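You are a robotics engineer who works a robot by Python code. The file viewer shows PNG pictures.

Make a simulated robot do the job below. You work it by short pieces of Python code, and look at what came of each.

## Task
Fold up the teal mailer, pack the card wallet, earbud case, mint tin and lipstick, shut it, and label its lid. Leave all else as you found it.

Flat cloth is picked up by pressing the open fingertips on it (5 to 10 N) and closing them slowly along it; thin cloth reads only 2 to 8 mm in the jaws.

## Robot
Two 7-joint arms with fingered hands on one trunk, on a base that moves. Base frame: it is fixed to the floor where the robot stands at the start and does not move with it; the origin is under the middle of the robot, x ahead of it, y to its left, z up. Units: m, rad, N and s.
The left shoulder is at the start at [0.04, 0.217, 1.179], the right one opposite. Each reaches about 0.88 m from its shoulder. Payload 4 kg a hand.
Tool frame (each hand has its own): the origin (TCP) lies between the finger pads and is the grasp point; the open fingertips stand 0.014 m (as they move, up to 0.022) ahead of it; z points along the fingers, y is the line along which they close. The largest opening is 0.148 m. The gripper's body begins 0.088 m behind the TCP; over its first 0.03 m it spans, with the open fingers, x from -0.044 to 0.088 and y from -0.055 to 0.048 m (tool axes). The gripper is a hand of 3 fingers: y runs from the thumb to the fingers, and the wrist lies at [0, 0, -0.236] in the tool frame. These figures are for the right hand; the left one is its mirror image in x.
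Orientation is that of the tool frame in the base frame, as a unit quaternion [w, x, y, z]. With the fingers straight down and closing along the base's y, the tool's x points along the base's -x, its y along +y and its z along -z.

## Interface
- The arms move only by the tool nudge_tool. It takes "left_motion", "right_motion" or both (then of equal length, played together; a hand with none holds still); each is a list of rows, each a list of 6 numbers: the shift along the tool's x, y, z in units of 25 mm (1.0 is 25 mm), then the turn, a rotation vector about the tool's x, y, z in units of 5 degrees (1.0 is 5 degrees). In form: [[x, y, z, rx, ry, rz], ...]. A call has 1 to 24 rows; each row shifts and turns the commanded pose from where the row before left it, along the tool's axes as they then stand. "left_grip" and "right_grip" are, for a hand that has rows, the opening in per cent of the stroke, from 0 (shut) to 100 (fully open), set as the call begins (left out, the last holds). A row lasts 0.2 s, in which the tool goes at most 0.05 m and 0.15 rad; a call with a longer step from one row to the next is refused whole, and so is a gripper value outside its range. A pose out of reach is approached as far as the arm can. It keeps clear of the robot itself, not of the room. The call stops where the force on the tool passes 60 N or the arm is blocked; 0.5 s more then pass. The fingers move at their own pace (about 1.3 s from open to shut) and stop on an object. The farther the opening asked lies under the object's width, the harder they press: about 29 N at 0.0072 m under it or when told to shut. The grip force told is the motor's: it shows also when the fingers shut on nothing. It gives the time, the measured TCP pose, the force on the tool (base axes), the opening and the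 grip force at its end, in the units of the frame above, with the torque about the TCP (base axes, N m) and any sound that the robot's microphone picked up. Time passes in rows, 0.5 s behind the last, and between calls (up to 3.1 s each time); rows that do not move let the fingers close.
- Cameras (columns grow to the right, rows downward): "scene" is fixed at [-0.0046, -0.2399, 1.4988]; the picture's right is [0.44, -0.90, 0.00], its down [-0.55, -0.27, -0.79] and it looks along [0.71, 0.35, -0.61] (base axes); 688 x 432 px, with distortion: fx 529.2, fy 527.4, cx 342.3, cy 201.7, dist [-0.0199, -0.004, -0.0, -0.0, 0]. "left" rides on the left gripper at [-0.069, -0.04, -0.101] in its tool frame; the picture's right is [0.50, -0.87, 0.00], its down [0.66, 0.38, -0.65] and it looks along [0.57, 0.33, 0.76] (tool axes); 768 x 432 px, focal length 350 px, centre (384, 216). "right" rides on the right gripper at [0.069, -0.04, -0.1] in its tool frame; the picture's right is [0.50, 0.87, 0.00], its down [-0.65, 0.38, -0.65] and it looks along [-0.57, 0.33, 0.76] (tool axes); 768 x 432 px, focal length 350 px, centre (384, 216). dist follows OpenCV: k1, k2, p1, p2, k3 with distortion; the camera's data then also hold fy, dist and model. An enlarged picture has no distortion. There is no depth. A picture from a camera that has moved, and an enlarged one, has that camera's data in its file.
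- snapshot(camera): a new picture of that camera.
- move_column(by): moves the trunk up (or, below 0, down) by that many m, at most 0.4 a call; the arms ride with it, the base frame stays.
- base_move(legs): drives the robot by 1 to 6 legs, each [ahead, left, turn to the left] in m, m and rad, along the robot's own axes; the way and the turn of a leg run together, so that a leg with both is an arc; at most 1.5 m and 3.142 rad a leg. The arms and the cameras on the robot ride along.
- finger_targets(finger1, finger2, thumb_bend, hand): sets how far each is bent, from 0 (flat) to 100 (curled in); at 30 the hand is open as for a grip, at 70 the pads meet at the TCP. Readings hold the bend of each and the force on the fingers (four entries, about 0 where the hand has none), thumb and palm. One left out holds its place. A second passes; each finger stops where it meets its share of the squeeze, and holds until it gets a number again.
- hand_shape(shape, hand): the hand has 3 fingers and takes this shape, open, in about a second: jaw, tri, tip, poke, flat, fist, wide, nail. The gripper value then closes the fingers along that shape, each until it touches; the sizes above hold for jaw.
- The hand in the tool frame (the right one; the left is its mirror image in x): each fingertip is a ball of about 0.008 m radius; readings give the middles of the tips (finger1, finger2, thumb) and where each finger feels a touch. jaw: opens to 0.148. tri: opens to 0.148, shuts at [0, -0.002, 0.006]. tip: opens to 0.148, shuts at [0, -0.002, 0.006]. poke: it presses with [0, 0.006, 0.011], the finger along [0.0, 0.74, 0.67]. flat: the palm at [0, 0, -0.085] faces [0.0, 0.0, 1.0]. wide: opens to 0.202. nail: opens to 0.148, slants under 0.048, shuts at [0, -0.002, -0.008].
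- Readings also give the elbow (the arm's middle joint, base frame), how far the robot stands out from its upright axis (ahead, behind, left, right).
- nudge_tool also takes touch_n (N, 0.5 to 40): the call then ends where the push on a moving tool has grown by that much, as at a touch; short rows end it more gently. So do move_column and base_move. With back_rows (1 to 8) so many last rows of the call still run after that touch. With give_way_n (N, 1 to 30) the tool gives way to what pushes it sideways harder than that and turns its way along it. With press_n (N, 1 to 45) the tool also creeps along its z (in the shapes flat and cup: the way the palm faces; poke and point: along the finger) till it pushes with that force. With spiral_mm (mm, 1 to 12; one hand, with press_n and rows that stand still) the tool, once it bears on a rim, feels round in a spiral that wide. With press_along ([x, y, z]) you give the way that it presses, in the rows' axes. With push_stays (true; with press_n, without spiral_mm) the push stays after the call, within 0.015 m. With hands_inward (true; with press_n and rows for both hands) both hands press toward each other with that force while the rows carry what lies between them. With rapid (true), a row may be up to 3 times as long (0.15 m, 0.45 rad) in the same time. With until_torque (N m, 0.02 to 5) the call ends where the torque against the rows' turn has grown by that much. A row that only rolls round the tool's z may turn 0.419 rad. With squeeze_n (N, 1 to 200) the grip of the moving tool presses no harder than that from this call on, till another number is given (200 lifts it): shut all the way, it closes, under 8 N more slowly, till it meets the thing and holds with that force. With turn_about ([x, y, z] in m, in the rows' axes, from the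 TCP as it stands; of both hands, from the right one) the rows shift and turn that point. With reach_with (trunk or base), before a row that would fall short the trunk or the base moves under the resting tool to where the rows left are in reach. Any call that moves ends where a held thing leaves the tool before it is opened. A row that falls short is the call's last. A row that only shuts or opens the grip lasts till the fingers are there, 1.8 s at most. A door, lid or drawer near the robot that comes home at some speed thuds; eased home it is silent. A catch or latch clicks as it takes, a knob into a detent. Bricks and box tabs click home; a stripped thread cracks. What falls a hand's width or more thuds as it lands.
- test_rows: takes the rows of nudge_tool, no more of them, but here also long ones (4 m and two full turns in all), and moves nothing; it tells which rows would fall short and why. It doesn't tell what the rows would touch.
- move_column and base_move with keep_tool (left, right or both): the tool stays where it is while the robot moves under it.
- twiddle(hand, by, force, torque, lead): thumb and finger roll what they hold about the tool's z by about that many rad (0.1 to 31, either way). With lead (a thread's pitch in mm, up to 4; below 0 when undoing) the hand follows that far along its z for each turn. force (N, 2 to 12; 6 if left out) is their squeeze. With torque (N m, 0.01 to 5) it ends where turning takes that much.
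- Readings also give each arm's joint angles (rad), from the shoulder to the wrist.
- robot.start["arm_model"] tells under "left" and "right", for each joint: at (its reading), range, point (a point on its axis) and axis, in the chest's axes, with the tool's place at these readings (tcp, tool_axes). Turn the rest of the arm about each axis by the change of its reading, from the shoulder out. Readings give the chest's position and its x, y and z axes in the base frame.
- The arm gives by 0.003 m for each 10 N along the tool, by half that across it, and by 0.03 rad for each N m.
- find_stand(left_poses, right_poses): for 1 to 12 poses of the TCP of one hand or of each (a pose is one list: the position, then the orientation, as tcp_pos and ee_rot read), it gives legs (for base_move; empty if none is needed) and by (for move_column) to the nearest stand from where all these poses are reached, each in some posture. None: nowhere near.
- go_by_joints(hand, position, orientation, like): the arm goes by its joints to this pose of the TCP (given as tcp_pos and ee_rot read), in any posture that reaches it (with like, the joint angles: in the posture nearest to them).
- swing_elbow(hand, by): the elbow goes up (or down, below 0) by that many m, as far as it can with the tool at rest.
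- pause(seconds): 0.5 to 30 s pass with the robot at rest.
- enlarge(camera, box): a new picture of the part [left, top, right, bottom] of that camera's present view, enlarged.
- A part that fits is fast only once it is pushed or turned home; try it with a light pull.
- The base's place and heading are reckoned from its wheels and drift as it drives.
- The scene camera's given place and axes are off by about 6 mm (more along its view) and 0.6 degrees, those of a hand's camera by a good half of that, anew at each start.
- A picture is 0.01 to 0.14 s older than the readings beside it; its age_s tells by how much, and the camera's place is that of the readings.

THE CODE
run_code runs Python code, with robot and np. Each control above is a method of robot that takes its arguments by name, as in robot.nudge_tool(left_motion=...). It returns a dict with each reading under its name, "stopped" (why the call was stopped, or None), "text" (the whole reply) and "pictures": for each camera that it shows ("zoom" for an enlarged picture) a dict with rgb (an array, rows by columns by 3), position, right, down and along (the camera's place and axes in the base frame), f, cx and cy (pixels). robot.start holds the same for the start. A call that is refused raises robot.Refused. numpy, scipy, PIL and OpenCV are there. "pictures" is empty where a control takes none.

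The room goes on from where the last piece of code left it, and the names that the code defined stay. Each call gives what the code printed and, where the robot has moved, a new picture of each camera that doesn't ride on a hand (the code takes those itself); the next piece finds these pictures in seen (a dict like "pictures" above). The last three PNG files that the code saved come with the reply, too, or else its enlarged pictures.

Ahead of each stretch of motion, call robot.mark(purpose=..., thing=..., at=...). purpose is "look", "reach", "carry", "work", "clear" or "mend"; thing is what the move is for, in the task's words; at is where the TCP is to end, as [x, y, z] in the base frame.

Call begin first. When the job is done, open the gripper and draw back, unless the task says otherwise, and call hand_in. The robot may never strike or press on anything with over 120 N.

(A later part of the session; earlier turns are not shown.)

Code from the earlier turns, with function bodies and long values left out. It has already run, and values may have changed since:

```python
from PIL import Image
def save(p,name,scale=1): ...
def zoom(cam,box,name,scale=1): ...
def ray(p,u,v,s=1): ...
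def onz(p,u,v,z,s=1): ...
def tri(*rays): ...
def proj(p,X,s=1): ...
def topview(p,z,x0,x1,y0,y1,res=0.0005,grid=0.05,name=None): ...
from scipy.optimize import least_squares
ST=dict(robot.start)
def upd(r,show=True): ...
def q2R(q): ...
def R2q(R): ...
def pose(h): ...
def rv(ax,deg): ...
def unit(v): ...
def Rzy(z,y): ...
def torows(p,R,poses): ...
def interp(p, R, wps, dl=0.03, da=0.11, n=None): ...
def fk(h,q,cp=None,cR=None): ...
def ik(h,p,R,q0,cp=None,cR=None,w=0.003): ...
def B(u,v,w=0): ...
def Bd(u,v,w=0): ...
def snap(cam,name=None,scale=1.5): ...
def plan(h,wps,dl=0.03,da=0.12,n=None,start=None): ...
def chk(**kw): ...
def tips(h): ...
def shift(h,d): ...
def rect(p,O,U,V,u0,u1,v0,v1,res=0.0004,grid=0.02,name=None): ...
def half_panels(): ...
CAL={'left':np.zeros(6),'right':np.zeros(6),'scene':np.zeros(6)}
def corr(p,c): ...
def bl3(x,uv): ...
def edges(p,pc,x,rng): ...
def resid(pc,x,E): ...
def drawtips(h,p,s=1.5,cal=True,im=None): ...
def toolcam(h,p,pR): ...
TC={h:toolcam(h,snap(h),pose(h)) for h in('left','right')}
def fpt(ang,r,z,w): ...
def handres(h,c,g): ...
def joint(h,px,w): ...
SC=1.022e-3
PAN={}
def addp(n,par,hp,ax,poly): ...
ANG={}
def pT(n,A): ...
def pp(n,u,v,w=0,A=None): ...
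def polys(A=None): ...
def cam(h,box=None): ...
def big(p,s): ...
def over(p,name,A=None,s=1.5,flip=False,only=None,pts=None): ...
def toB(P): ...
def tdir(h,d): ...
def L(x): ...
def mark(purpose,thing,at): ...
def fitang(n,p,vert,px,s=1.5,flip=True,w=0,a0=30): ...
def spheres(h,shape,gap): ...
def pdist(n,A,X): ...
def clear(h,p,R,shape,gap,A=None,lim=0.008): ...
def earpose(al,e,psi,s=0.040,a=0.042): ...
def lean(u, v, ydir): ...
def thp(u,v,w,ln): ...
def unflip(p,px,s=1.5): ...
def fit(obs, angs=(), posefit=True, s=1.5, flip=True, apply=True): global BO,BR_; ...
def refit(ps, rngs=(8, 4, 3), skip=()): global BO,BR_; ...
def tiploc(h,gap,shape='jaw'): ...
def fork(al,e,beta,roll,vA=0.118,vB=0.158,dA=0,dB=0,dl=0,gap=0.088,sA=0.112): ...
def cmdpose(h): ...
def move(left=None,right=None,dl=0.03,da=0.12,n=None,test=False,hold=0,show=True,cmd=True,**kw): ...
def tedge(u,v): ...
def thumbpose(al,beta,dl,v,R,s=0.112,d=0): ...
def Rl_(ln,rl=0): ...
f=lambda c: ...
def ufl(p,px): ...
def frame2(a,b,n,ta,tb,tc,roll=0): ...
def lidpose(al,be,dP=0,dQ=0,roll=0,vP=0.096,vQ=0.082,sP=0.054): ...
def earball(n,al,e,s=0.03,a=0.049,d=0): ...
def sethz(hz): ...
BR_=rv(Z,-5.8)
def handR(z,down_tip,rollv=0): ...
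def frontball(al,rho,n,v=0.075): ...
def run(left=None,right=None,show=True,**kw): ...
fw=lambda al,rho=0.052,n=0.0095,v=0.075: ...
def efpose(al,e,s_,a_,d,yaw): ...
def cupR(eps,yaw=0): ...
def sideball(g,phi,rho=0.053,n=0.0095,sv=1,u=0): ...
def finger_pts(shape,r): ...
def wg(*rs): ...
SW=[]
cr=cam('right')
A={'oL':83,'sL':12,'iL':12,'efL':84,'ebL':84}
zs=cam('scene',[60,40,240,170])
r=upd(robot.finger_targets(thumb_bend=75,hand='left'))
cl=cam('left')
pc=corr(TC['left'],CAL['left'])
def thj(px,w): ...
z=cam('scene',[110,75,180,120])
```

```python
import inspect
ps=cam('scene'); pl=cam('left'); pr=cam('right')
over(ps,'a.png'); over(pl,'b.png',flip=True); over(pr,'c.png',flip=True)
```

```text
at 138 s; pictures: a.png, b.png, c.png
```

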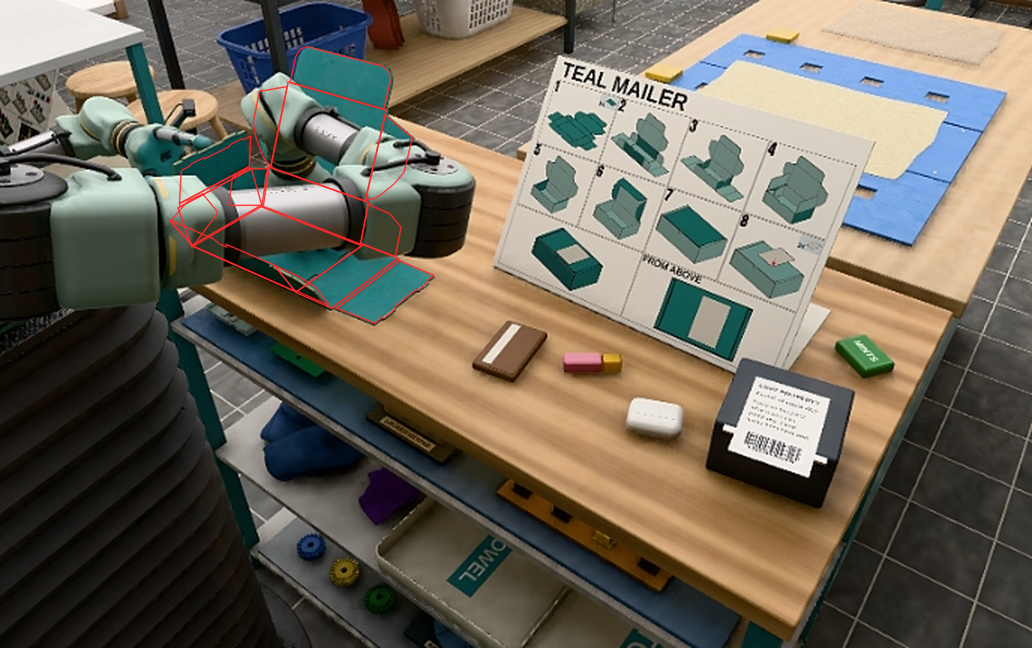

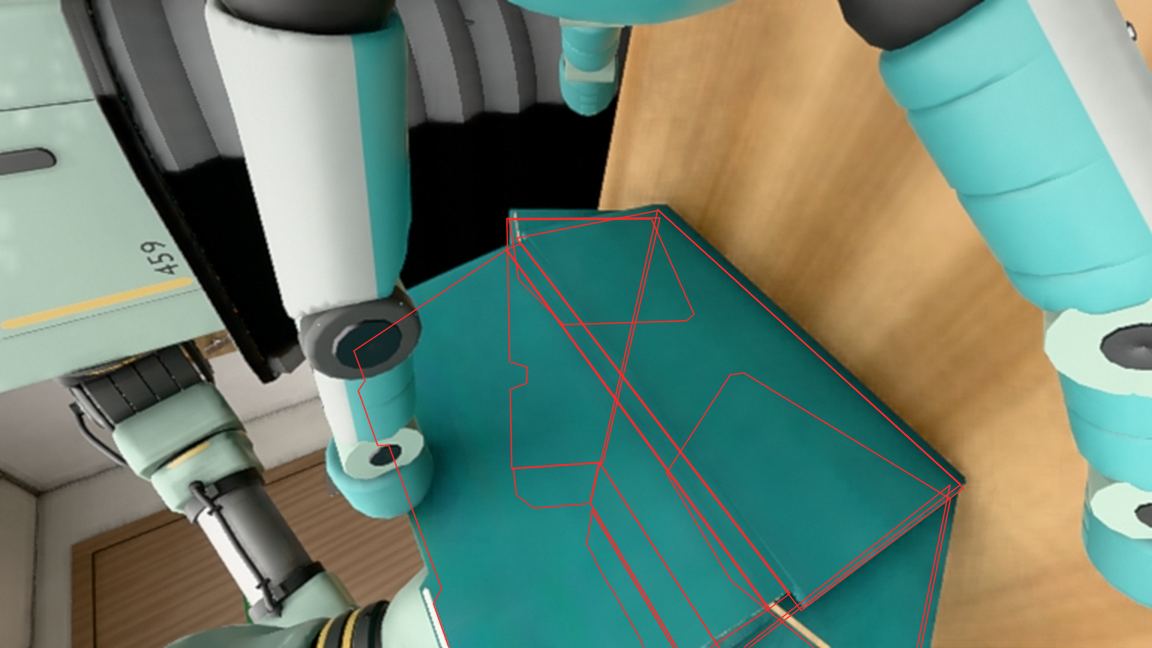

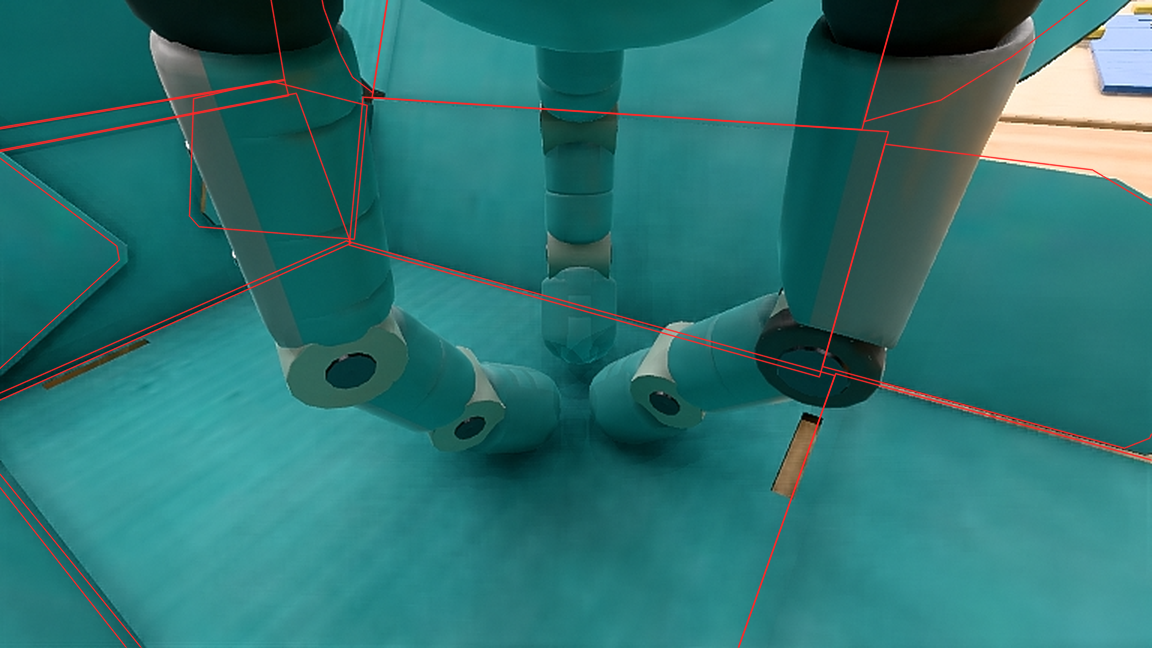

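```python
print([toB(t).round(4) for t in tips('left')], toB(pose('left')[0]), toB(cmdpose('left')[0]))
print('edge',toB(pp('iL',0,0.2417,0)),'hinge',toB(pp('oL',0,0.1727,-0.0015)))
fm=np.array(ST['left_fingertips'])[:2].mean(0); fm[0]=0
def cup(v,w,e,u=0.001): 
    R=cupR(e); return (B(u,v,w)-R@fm,R)
p1,R1=cup(0.108,0.018,0)
print(p1,[toB(R1@t+p1).round(4) for t in np.array(ST['left_fingertips'])])
print(clear('left',p1,R1,'wide',wg(0.1085,0.111,0.055),{'oL':89,'sL':16,'iL':16},0.012))
print('right vs upright back',clear('right',*pose('right'),'jaw',0.0104,{'back':89,'front':89},0.015))
print(move(left=[(p1,R1)],dl=0.008,test=True))
```

```text
[array([0.0938, 0.1447, 0.0222]), array([-0.0965,  0.1461,  0.0228]), array([0.0005, 0.1075, 0.1292])] [0.0002 0.1292 0.076 ] [0.0003 0.1297 0.0761]
edge [0.     0.0878 0.1284] hinge [0.     0.1125 0.0642]
[0.7303 0.6107 0.9273] [array([0.0949, 0.1074, 0.0184]), array([-0.0954,  0.1086,  0.0176]), array([0.0009, 0.0798, 0.1277])]
['front/f2.tip 7', 'back/f1.tip 5', 'efL/f2.tip 7', 'ebL/f1.tip 5', 'oL/f1.tip 11', 'iL/th.tip0 -1']
right vs upright back ['floor/th.tip0 -0', 'back/f2.prox0 9', 'lid/f2.prox0 9', 'efR/cam 14', 'table/th.tip0 3']
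rows 5
TEST: every row is in reach
left fingertips at the last pose, as now bent (base frame): [[0.825, 0.611, 0.874], [0.636, 0.634, 0.872], [0.728, 0.595, 0.982]]
{'stopped': None, 'text': 'every row is in reach\nleft fingertips at the last pose, as now bent (base frame): [[0.825, 0.611, 0.874], [0.636, 0.634, 0.872], [0.728, 0.595, 0.982]]', 'every row is in reach': '', 'left fingertips at the last pose, as now bent (base frame)': [[0.825, 0.611, 0.874], [0.636, 0.634, 0.872], [0.728, 0.595, 0.982]], 'pictures': {}}
at 138 s; pictures: scene
```

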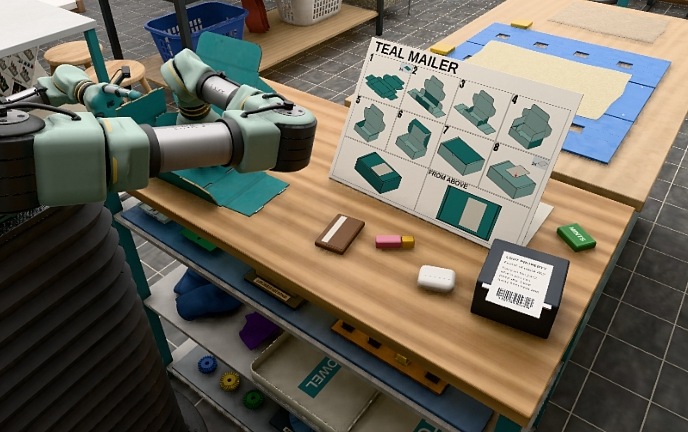

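```python
p1,R1=cup(0.108,0.015,0)
mark('work','teal mailer',p1)
r=move(left=[(p1,R1)],dl=0.008,touch_n=7,hold=2)
print([toB(t).round(4) for t in tips('left')],ST['left_bend'],ST['left_fingertips'],r.get('left_touch'))
ps=cam('scene',[30,20,300,200]); pl=cam('left'); pr=cam('right')
A={'oL':89,'sL':14,'iL':14}
over(ps,'a.png',A); over(pl,'b.png',A,flip=True); over(pr,'c.png',A,flip=True)
```

```text
t 139.7 stopped: None
  left [0.7296 0.6098 0.9254] F [0.3, 0.7, 2.0] T [-0.02, -0.03, 0.07] gap 0.1416 gf 1.5 ff [0.1, 0.0, 0.0, 0.0, 2.6, 0.0]
  right [0.7326 0.4593 0.8698] F [-4.8, 0.9, 23.8] T [-0.2, 0.12, -0.04] gap 0.012 gf 0.1 ff [3.6, 0.1, 0.1, 0.0, 20.0, 0.0]
  | left joints allow a turn about the tool's z of: [1.047, -5.934]
[array([0.0946, 0.1063, 0.0169]), array([-0.0957,  0.1082,  0.0154]), array([0.0006, 0.0837, 0.1395])] [6.0, 4.0, 30.0] [[-0.0939, 0.0544, -0.0108], [0.0964, 0.0552, -0.0119], [-0.0005, -0.0687, 0.0116]] [None, None, [-0.0002, -0.0601, -0.0004]]
at 140 s; pictures: scene, a.png, b.png, c.png
```

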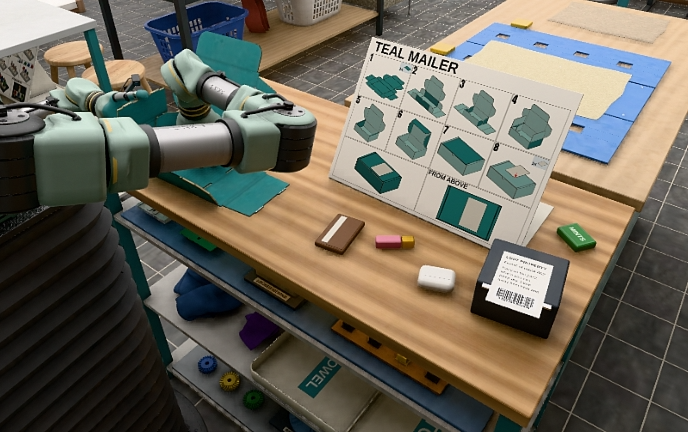

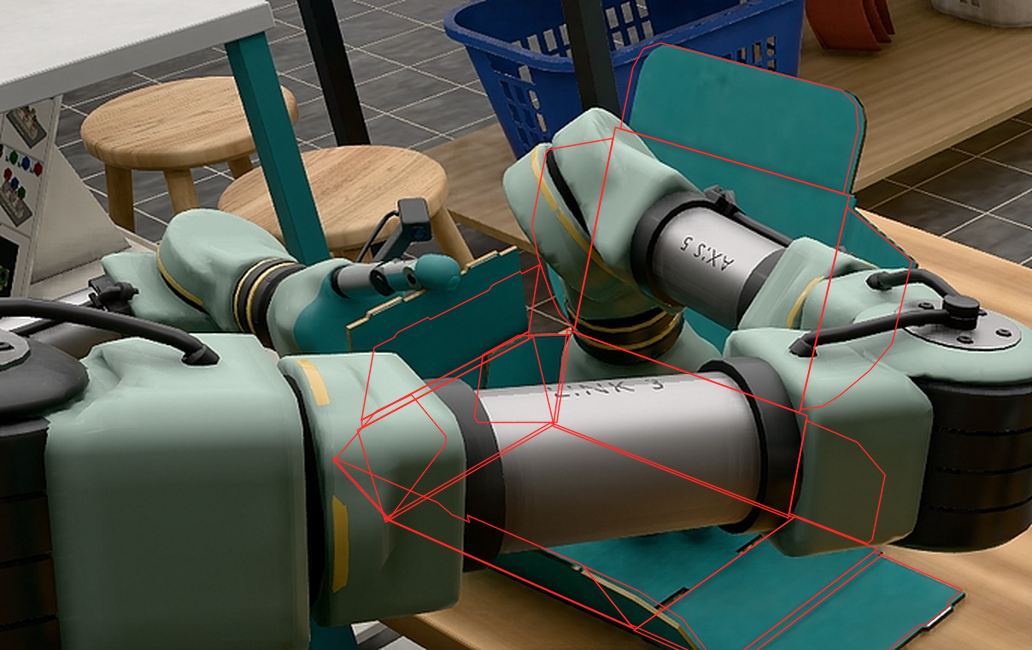

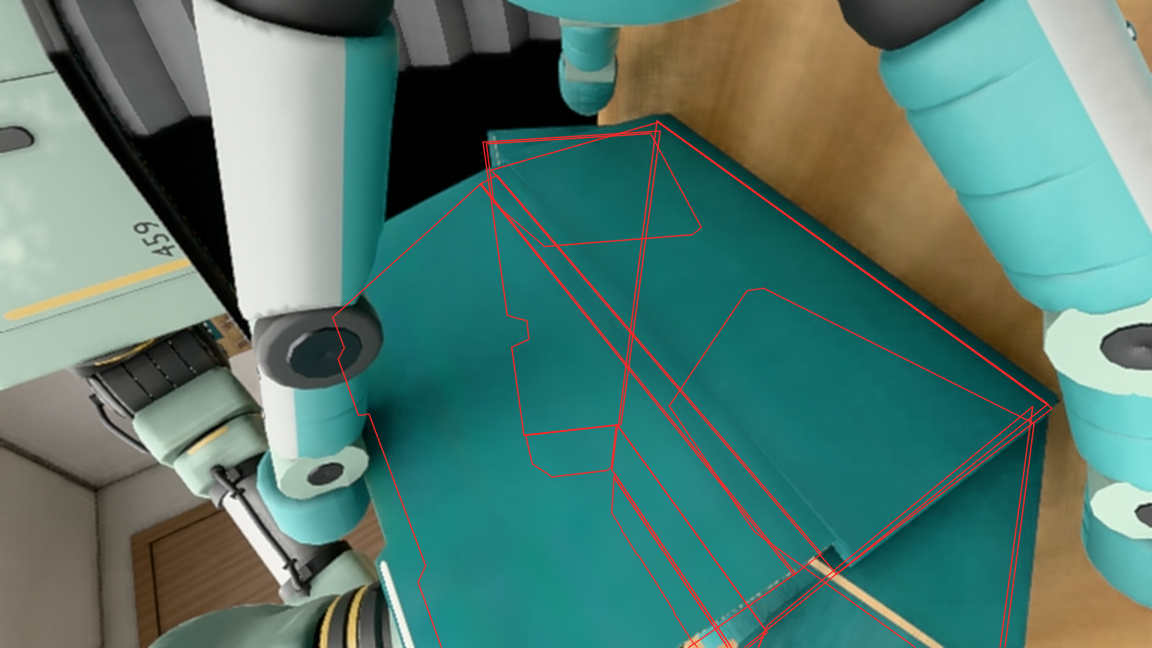

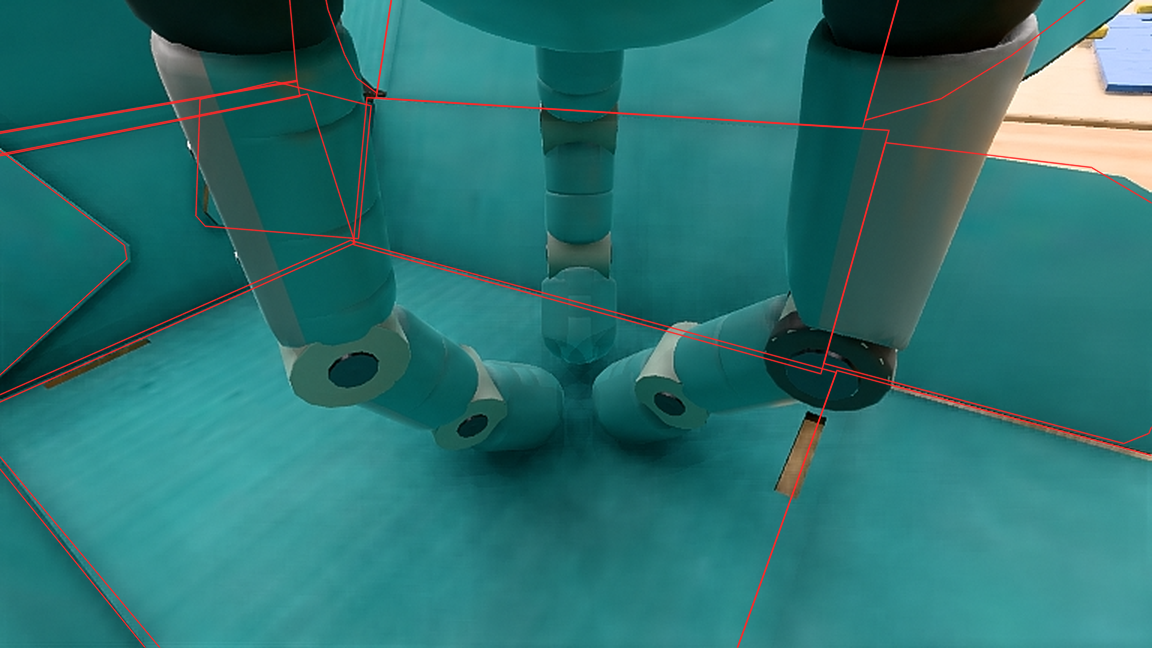

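```python
p1,R1=cup(0.107,0.020,0)
mark('work','teal mailer',p1)
r=move(left=[(p1,R1)],dl=0.008,squeeze_n=30)
print([toB(t).round(4) for t in tips('left')],ST['left_bend'],ST['left_fingertips'],r.get('left_touch'))
r=upd(robot.finger_targets(finger1=45,finger2=45,hand='left'))
print([toB(t).round(4) for t in tips('left')],ST['left_bend'],ST['left_fingertips'],r.get('left_touch'))
ps=cam('scene',[30,20,300,200]); pl=cam('left'); pr=cam('right')
A={'oL':88,'sL':7,'iL':7,'front':85,'back':85}
over(ps,'a.png',A); over(pl,'b.png',A,flip=True); over(pr,'c.png',A,flip=True)
```

```text
t 140.7 stopped: None
  left [0.7307 0.6095 0.9281] F [0.7, 0.3, 0.0] T [-0.03, 0.01, 0.01] gap 0.142 gf 0.7 ff [0.0, 0.0, 0.1, 0.1, 0.5, 0.0]
  right [0.7326 0.4593 0.8697] F [-4.4, -1.4, 23.9] T [-0.18, 0.15, -0.04] gap 0.012 gf 0.2 ff [2.7, 0.1, 0.0, 0.1, 21.0, 0.1]
  | left joints allow a turn about the tool's z of: [1.047, -5.934]
[array([0.0952, 0.1067, 0.0189]), array([-0.0951,  0.1067,  0.0186]), array([0.0017, 0.0834, 0.1437])] [6.0, 4.0, 30.0] [[-0.0939, 0.0544, -0.0108], [0.0964, 0.0552, -0.0119], [0.0001, -0.0701, 0.0123]] [None, None, [-0.0001, -0.0571, -0.0076]]
t 141.8 stopped: None
  left [0.7321 0.6114 0.9265] F [0.9, 5.0, 0.0] T [0.18, 0.0, 0.03] gap 0.1303 gf 12.3 ff [12.3, 12.6, 0.0, 0.0, 0.0, 0.0]
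  right [0.7311 0.4595 0.8709] F [-5.7, -2.5, 25.6] T [-0.25, 0.14, -0.04] gap 0.0108 gf 0.1 ff [0.4, 0.0, 0.0, 0.0, 24.6, 0.0]
[array([0.0795, 0.0967, 0.0297]), array([-0.0757,  0.0954,  0.0294]), array([0.0027, 0.0885, 0.1523])] [24.0, 24.0, 30.0] [[-0.077, 0.0419, 0.0019], [0.0782, 0.043, 0.0017], [0.0005, -0.0804, 0.0084]] [[-0.0705, 0.0407, -0.0087], [0.071, 0.0418, -0.0117], None]
at 142 s; pictures: scene, a.png, b.png, c.png
```

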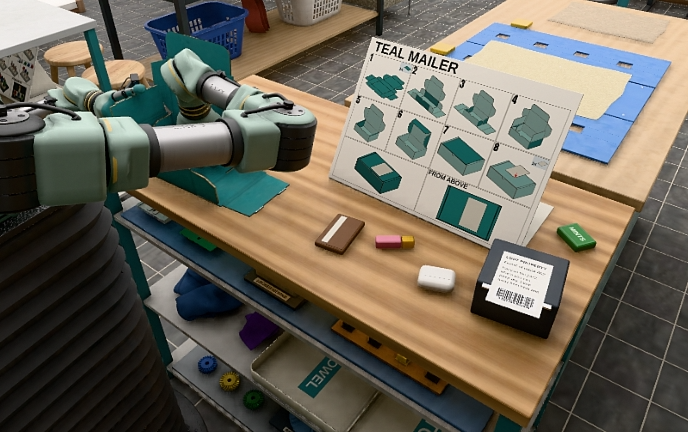

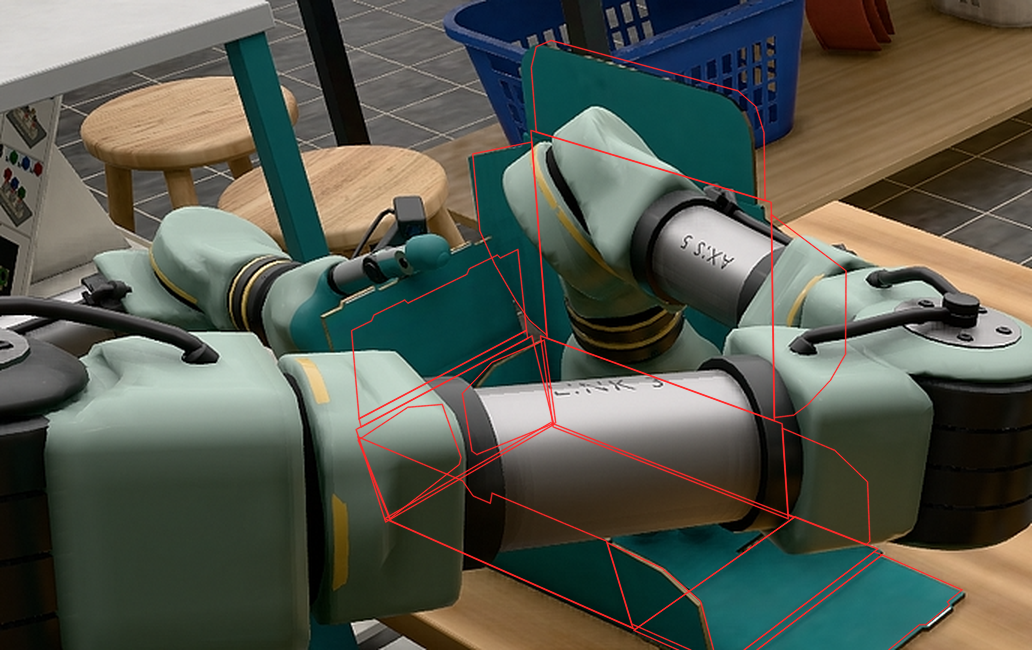

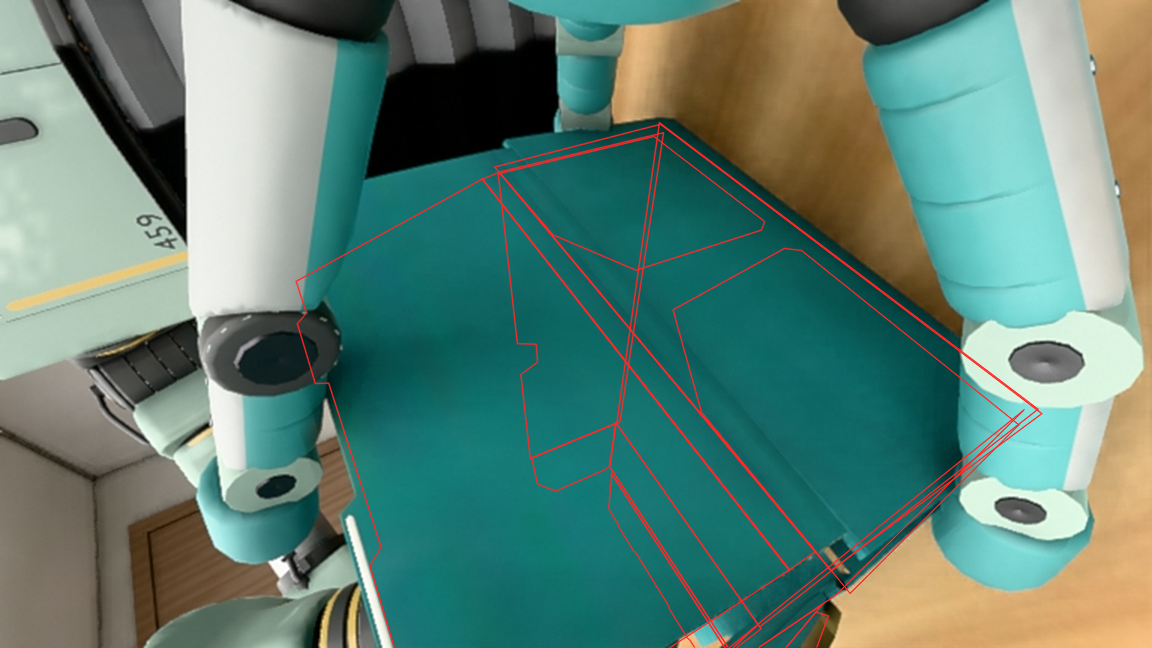

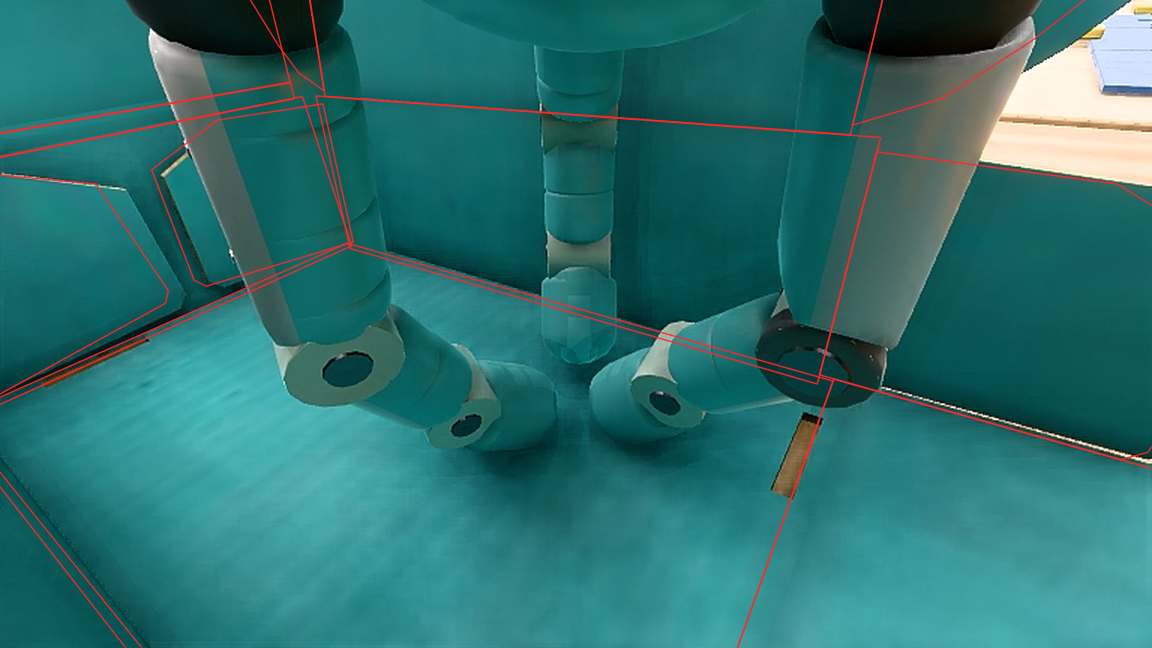

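```python
print(SC); 
for n in ('oL','sL','iL','efL','ebL','front','back','lid','tuck','dL'): print(n,PAN[n][0],PAN[n][1],PAN[n][2],(np.array(PAN[n][3])/SC).round(1).tolist())
ps=cam('scene',[90,60,200,140]); save(ps,'a.png',1.5)
pl=cam('left'); Image.fromarray(np.ascontiguousarray(big(pl,1.5)[::-1,::-1])).save('b.png')
```

```text
0.001022
oL floor [ 0.      0.1068 -0.0015] [1. 0. 0.] [[-68.5, 104.5, 0.0], [-68.5, 169.0, 0.0], [68.5, 169.0, 0.0], [68.5, 104.5, 0.0]]
sL oL [ 0.      0.1727 -0.0015] [1. 0. 0.] [[-65.0, 169.0, 0.0], [-65.0, 175.0, 0.0], [65.0, 175.0, 0.0], [65.0, 169.0, 0.0]]
iL sL [ 0.      0.1788 -0.0015] [1. 0. 0.] [[-65.0, 175.0, 0.0], [-62.0, 236.5, 0.0], [-48.0, 236.5, 0.0], [-46.0, 239.5, 0.0], [-24.0, 239.5, 0.0], [-22.0, 236.5, 0.0], [22.0, 236.5, 0.0], [24.0, 239.5, 0.0], [46.0, 239.5, 0.0], [48.0, 236.5, 0.0], [62.0, 236.5, 0.0], [65.0, 175.0, 0.0]]
efL front [ 0.      0.1032 -0.0015] [1. 0. 0.] [[-70.5, 101.0, 0.0], [-70.5, 162.0, 0.0], [-74.0, 165.0, 0.0], [-114.0, 165.0, 0.0], [-127.0, 141.0, 0.0], [-129.0, 101.0, 0.0]]
ebL back [ 0.      0.1032 -0.0015] [1. 0. 0.] [[70.5, 101.0, 0.0], [70.5, 162.0, 0.0], [74.0, 165.0, 0.0], [114.0, 165.0, 0.0], [127.0, 141.0, 0.0], [129.0, 101.0, 0.0]]
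front floor [-0.069   0.     -0.0015] [0. 1. 0.] [[-67.5, -101.0, 0.0], [-130.0, -101.0, 0.0], [-130.0, -12.0, 0.0], [-121.0, -7.0, 0.0], [-121.0, 7.0, 0.0], [-130.0, 12.0, 0.0], [-130.0, 101.0, 0.0], [-67.5, 101.0, 0.0]]
back floor [ 0.069   0.     -0.0015] [ 0. -1.  0.] [[67.5, -101.0, 0.0], [132.0, -101.0, 0.0], [132.0, 101.0, 0.0], [67.5, 101.0, 0.0]]
lid back [ 0.1349  0.     -0.0015] [ 0. -1.  0.] [[132.0, -95.0, 0.0], [264.0, -95.0, 0.0], [264.0, 95.0, 0.0], [132.0, 95.0, 0.0]]
tuck lid [ 0.2698  0.     -0.0015] [ 0. -1.  0.] [[264.0, -90.5, 0.0], [302.0, -90.5, 0.0], [315.0, -85.0, 0.0], [321.0, -72.0, 0.0], [321.0, 72.0, 0.0], [315.0, 85.0, 0.0], [302.0, 90.5, 0.0], [264.0, 90.5, 0.0]]
dL lid [ 0.      0.0971 -0.0015] [1. 0. 0.] [[134.0, 95.0, 0.0], [140.0, 110.0, 0.0], [150.0, 121.0, 0.0], [170.0, 138.0, 0.0], [189.0, 149.0, 0.0], [238.0, 149.0, 0.0], [257.0, 95.0, 0.0]]
at 142 s; pictures: a.png, b.png
```

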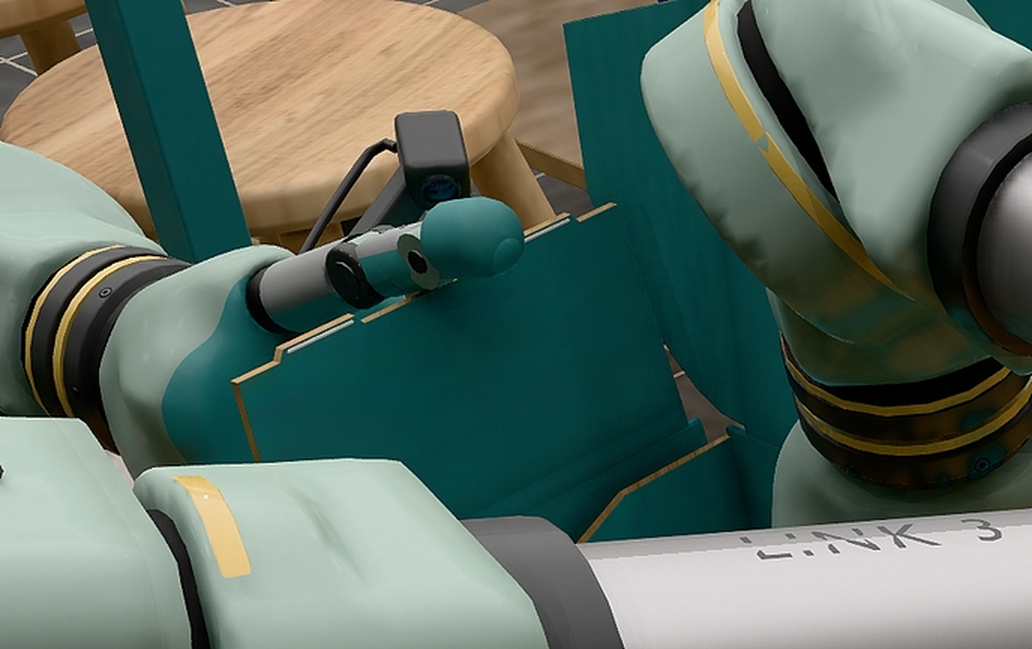

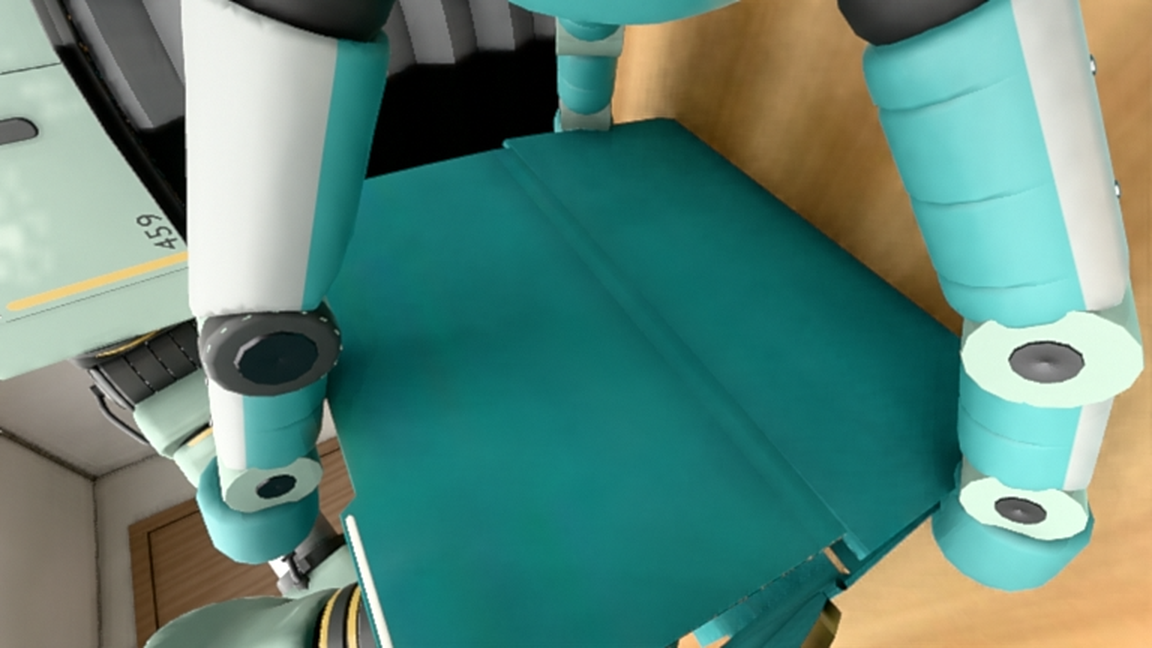

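```python
ANG.update({'oL':82,'sL':2,'iL':2,'front':87,'back':87,'efL':88,'ebL':88})
obs=[(ps,'iL',(-62,236.5,-1.5),ufl(ps,(234,381))),(ps,'iL',(62,236.5,-1.5),ufl(ps,(613,204))),(ps,'oL',(68.5,169,0),ufl(ps,(700,420))),(ps,'back',(132,101,0),ufl(ps,(733,427))),
(pl,'oL',(68.5,169,-3),(861,557)),(pl,'oL',(-68.5,169,-3),(504,143)),(pl,'oL',(-68.5,104.5,-3),(674,119)),(pl,'iL',(22,236.5,-3),(354,495))]
fit(obs,('oL','sL','back'),apply=False)
fit(obs,('oL','sL','back'),posefit=False,apply=False)
print(pose('right'), BR_.T@pose('right')[1])
```

```text
shift [-0.8 -3.7] yaw -0.94 {'oL': np.float64(79.5), 'sL': np.float64(4.6), 'back': np.float64(86.8)} res [ 1.  2.  3.  2. -2.  2.  2.  4. -2. -3.  7.  4. 11. -5. 18. -5.] BO [0.717  0.5112 0.8545] hd -7.76
shift [ 0. -0.] yaw -0.0 {'oL': np.float64(83.2), 'sL': np.float64(2.7), 'back': np.float64(82.9)} res [ 5.  5.  2.  3. -8.  2. -2. -4.  8.  5. 11.  1. 12.  3. 21. -5.] BO [0.7179 0.5149 0.8545] hd -6.82
(array([0.7311, 0.4595, 0.8709]), array([[-0.9706,  0.0603,  0.2329],
       [ 0.1019,  0.9801,  0.1706],
       [-0.218 ,  0.1893, -0.9574]])) [[-0.9758 -0.0564  0.211 ]
 [-0.014   0.9803  0.1971]
 [-0.218   0.1893 -0.9574]]
at 142 s; pictures: none, as the robot has not moved
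```

```python
ANG.update({'oL':81.5,'sL':2,'iL':2,'front':87,'back':86})
def hh(pR,RR,gR,pL=None,RL=None,gL=None,sR='jaw',sL='jaw'):
    if pL is None: pL,RL=pose('left')
    n1,C1,r1=spheres('left',sL,gL); n2,C2,r2=spheres('right',sR,gR)
    D=np.linalg.norm((C1@RL.T+pL)[:,None]-(C2@RR.T+pR)[None],axis=2)-r1[:,None]-r2[None]
    i,j=np.unravel_index(np.argmin(D),D.shape); return 'L.%s/R.%s %.0f'%(n1[i],n2[j],D[i,j]*1000)
gL=[0.148,0.148,0.146]
OFFR=np.array([-0.003,-0.0035,0])   # right-hand frame offset
def fmid(h,gap): T=tiploc(h,gap); return (T[0]+T[1])/2
def hookR(pt,gap,lv,lu=-0.10):
    R=lean(lu,lv,(0,1,0)); return (pt-R@fmid('right',gap),R)
u0=-0.003; g1=0.085; g2=0.052
seq=[]
for g,phi,rho,n,gap,lv in [(81.5,4,0.085,0.016,g1,0),(81.5,4,0.05,0.016,g1,0),(84,10,0.05,0.0095,g1,0),(89,30,0.048,0.0095,g1,-0.05),(90,60,0.045,0.0095,g1,-0.12),(90,90,0.041,0.0095,g1,-0.2),(90,90,0.041,0.0095,g2,-0.2),(90,120,0.037,0.0095,g2,-0.3),(90,150,0.033,0.0095,g2,-0.38),(90,180,0.029,0.0095,g2,-0.42)]:
    pt=sideball(g,phi,rho,n,1,u0); p,R=hookR(pt,gap,lv); seq.append((p,R))
    print(phi,toB(pt).round(3),hh(p,R,gap,gL=gL),clear('right',p,R,'jaw',gap,{'oL':g,'sL':phi/2,'iL':phi/2},0.01))
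up=(B(0.0,0.0,0.12),lean(-0.15,-0.1,(0,1,0)))
print(move(right=[up]+seq[:2],test=True)['text'])
```

```text
4 [-0.003  0.14   0.153] L.th.tip0/R.th.tip0 12 []
4 [-0.003  0.137  0.118] L.th.tip0/R.th.mid0 19 ['iL/f2.tip 6']
10 [-0.003  0.12   0.121] L.th.mid/R.f2.tip 20 ['iL/f1.tip0 -0']
30 [-0.003  0.091  0.117] L.th.tip/R.f2.mid0 22 ['iL/f1.tip0 -2']
60 [-0.003  0.069  0.1  ] L.th.tip0/R.f2.mid 29 ['iL/f1.tip0 -4']
90 [-0.003  0.061  0.078] L.th.tip0/R.body 33 ['iL/f1.tip0 -4']
90 [-0.003  0.061  0.078] L.th.tip0/R.f2.prox 27 ['iL/f1.tip0 -3']
120 [-0.003  0.065  0.057] L.th.tip0/R.body 23 ['iL/f1.tip0 -3']
150 [-0.003  0.076  0.042] L.th.tip0/R.body 19 ['iL/f1.tip0 -2']
180 [-0.003  0.091  0.035] L.th.tip0/R.body 11 ['floor/th.tip0 8', 'efL/f1.tip0 4', 'ebL/f2.tip0 4', 'oL/f2.tip0 6', 'sL/f2.mid0 6', 'iL/f2.tip0 -0']
rows 10
TEST: every row is in reach
right fingertips at the last pose, as now bent (base frame): [[0.718, 0.636, 0.972], [0.741, 0.632, 0.974], [0.727, 0.615, 0.974]]
every row is in reach
right fingertips at the last pose, as now bent (base frame): [[0.718, 0.636, 0.972], [0.741, 0.632, 0.974], [0.727, 0.615, 0.974]]
at 142 s; pictures: scene
```

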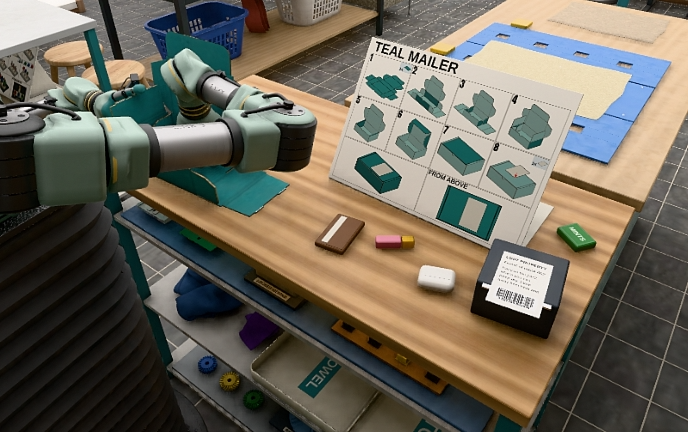

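```python
def off(w): return (w[0]+OFFR,w[1])
p,R=pose('right')
a=off(hookR(sideball(81.5,4,0.091,0.017,1,u0),g1,0)); b=off(hookR(sideball(81.5,4,0.050,0.018,1,u0),g1,0))
mark('reach','teal mailer',b[0])
r=move(right=[(p+[0,0.004,0.03],R)],dl=0.025)
up=(B(0.0,-0.02,0.10),lean(-0.15,-0.1,(0,1,0))); up2=(B(-0.003,0.03,0.155),lean(-0.11,-0.03,(0,1,0)))
r=move(right=[up,up2,a],dl=0.025,right_grip=57,hold=1)
print([toB(t-OFFR).round(4) for t in tips('right')],[toB(t).round(4) for t in tips('left')],ST['left_bend'],ST['left_fingertips'],r.get('left_touch'))
ps=cam('scene',[30,20,300,200]); pl=cam('left'); pr=cam('right')
over(ps,'a.png'); over(pl,'b.png',flip=True); over(pr,'c.png',flip=True)
```

```text
t 142.8 stopped: None
  left [0.7324 0.6109 0.929 ] F [0.3, 0.3, 0.1] T [-0.03, 0.02, 0.02] gap 0.1308 gf 12.5 ff [12.2, 12.2, 0.0, 0.0, 2.1, 0.0]
  right [0.7309 0.4652 0.9006] F [0.6, -0.2, 0.1] T [-0.02, -0.01, -0.04] gap 0.0113 gf 0.1 ff [0.0, 0.1, 0.0, 0.1, 0.0, 0.0]
  | right joints allow a turn about the tool's z of: [0.873, -5.934]
t 145.3 stopped: None
  left [0.7328 0.6106 0.9286] F [0.6, -0.1, -0.3] T [-0.02, 0.02, 0.01] gap 0.1309 gf 13.1 ff [12.3, 12.2, 0.1, 0.0, 1.8, 0.1]
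  right [0.7254 0.6276 1.02  ] F [-0.4, -0.9, -0.1] T [-0.02, 0.04, -0.01] gap 0.0838 gf 0.0 ff [0.1, 0.1, 0.0, 0.1, 0.0, 0.1]
  | right joints allow a turn about the tool's z of: [0.873, -5.411]
[array([-0.0448,  0.1416,  0.1556]), array([0.0403, 0.1421, 0.1638]), array([-0.002 ,  0.0675,  0.1596])] [array([0.0808, 0.0943, 0.0335]), array([-0.0743,  0.0946,  0.0339]), array([0.0036, 0.089 , 0.1552])] [25.0, 25.0, 30.0] [[-0.0775, 0.0403, 0.0029], [0.0776, 0.0405, 0.0015], [0.0003, -0.0811, 0.0081]] [[-0.0708, 0.0401, -0.0092], [0.0703, 0.041, -0.0122], [0.0, -0.0609, -0.023]]
at 145 s; pictures: scene, a.png, b.png, c.png
```

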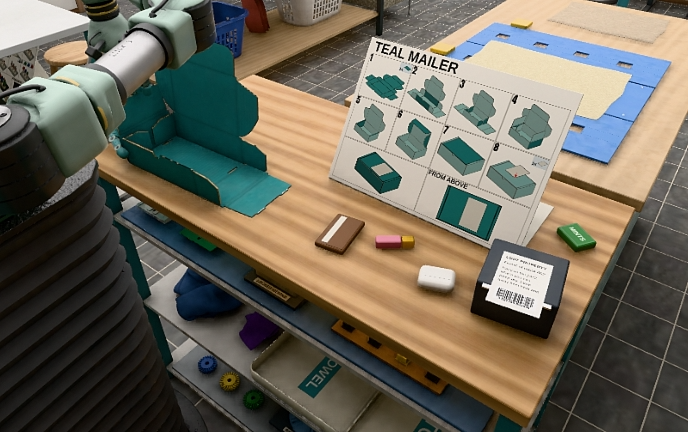

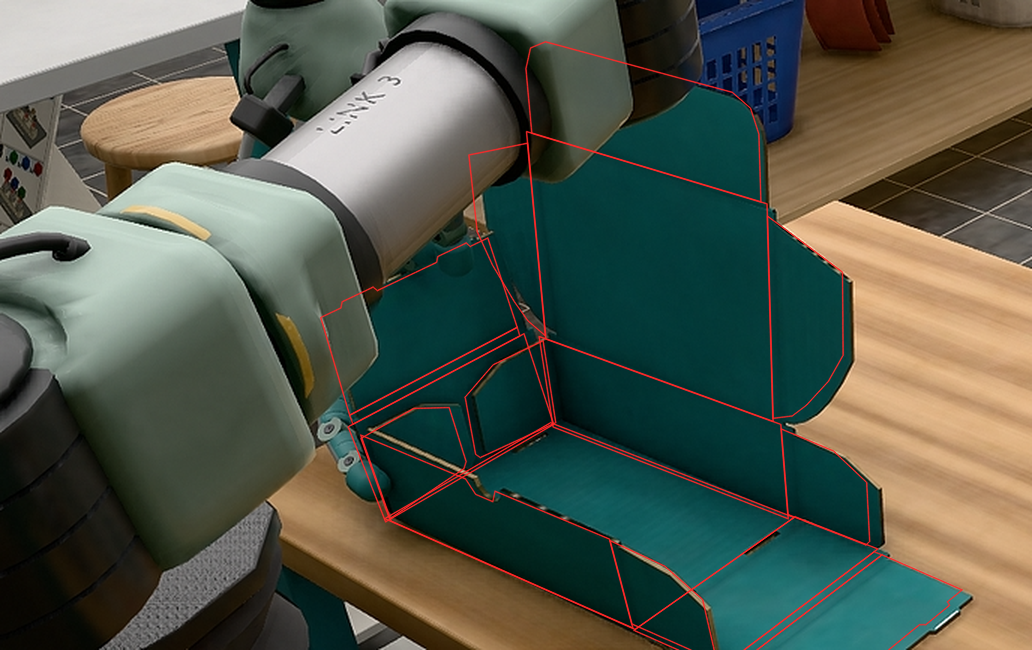

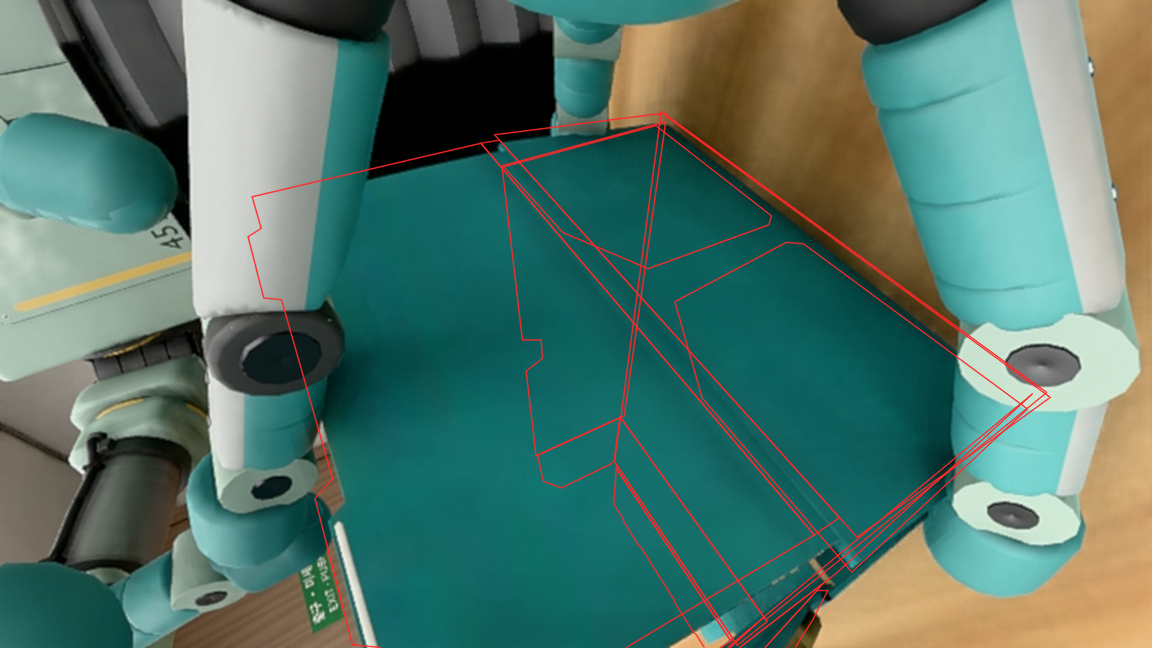

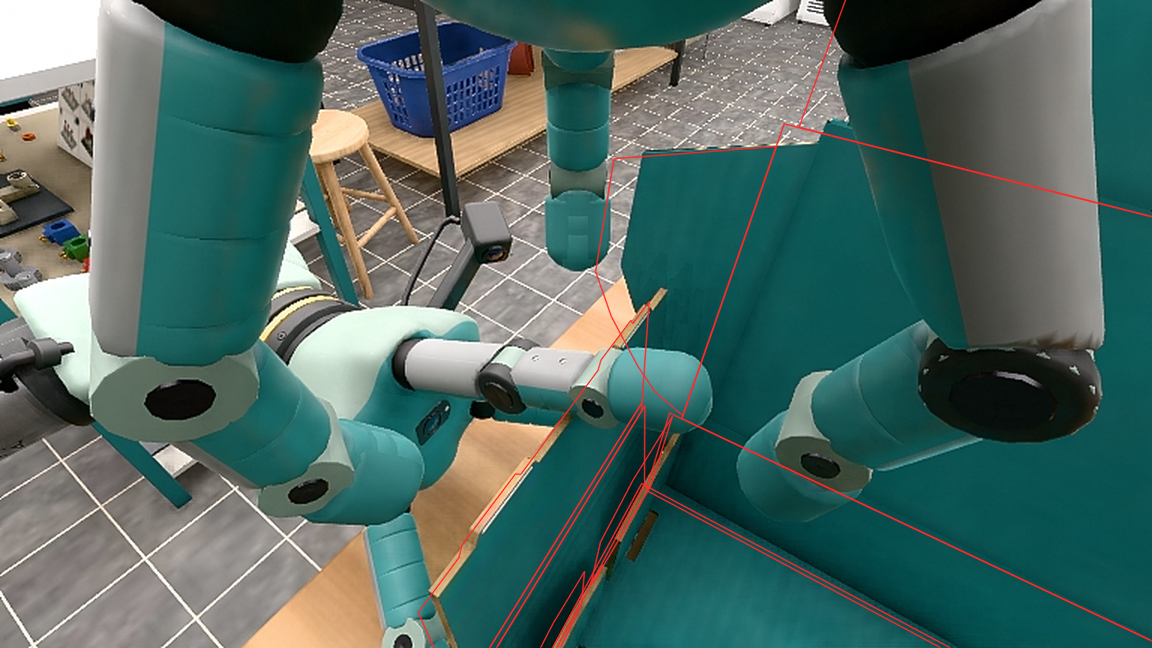

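```python
W=[b]
for g,phi,rho,n,gap,lv in [(83,8,0.05,0.0105,g1,0),(87,20,0.049,0.011,g1,-0.03),(90,40,0.047,0.012,g1,-0.08),(90,60,0.045,0.013,g1,-0.12),(90,78,0.043,0.013,g1,-0.17),(90,95,0.041,0.013,g1,-0.21)]:
    W.append(off(hookR(sideball(g,phi,rho,n,1,u0),gap,lv)))
pL,RL=cmdpose('left')
mark('work','teal mailer',W[-1][0])
PR=interp(*cmdpose('right'),W,dl=0.009)
PL=[(pL+np.array([0,0,-0.003])*min(1,(i+1)/3),RL) for i in range(len(PR))]
print(len(PR))
r=run(left=PL,right=PR,touch_n=14)
print([toB(t-OFFR).round(4) for t in tips('right')],[toB(t).round(4) for t in tips('left')],ST['left_bend'],r.get('left_touch'),r.get('right_touch'))
A={'oL':90,'sL':47,'iL':47}
ps=cam('scene',[30,20,300,200]); pl=cam('left'); pr=cam('right')
over(ps,'a.png',A); over(pl,'b.png',A,flip=True); over(pr,'c.png',A,flip=True)
```

```text
17
t 152.5 stopped: None
  left [0.7314 0.6111 0.926 ] F [-0.7, 0.1, 0.4] T [-0.01, -0.06, 0.03] gap 0.1293 gf 11.0 ff [11.4, 10.6, 0.1, 0.0, 0.1, 0.0]
  right [0.7157 0.5467 0.9332] F [-0.1, -0.1, 2.7] T [0.06, 0.12, 0.02] gap 0.0844 gf 0.1 ff [2.1, 0.0, 0.1, 0.0, 0.0, 0.0]
  | left joints allow a turn about the tool's z of: [1.047, -5.934]
  | right joints allow a turn about the tool's z of: [0.873, -5.76]
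[array([-0.0455,  0.0601,  0.0739]), array([0.0404, 0.0613, 0.0817]), array([-0.0016, -0.0119,  0.0634])] [array([0.078 , 0.0948, 0.0319]), array([-0.0751,  0.0941,  0.0305]), array([0.0023, 0.0891, 0.1526])] [26.0, 25.0, 30.0] [[-0.0711, 0.0393, -0.0044], [0.0703, 0.0408, -0.006], None] [[0.0466, 0.0207, 0.0141], None, None]
at 153 s; pictures: scene, a.png, b.png, c.png
```

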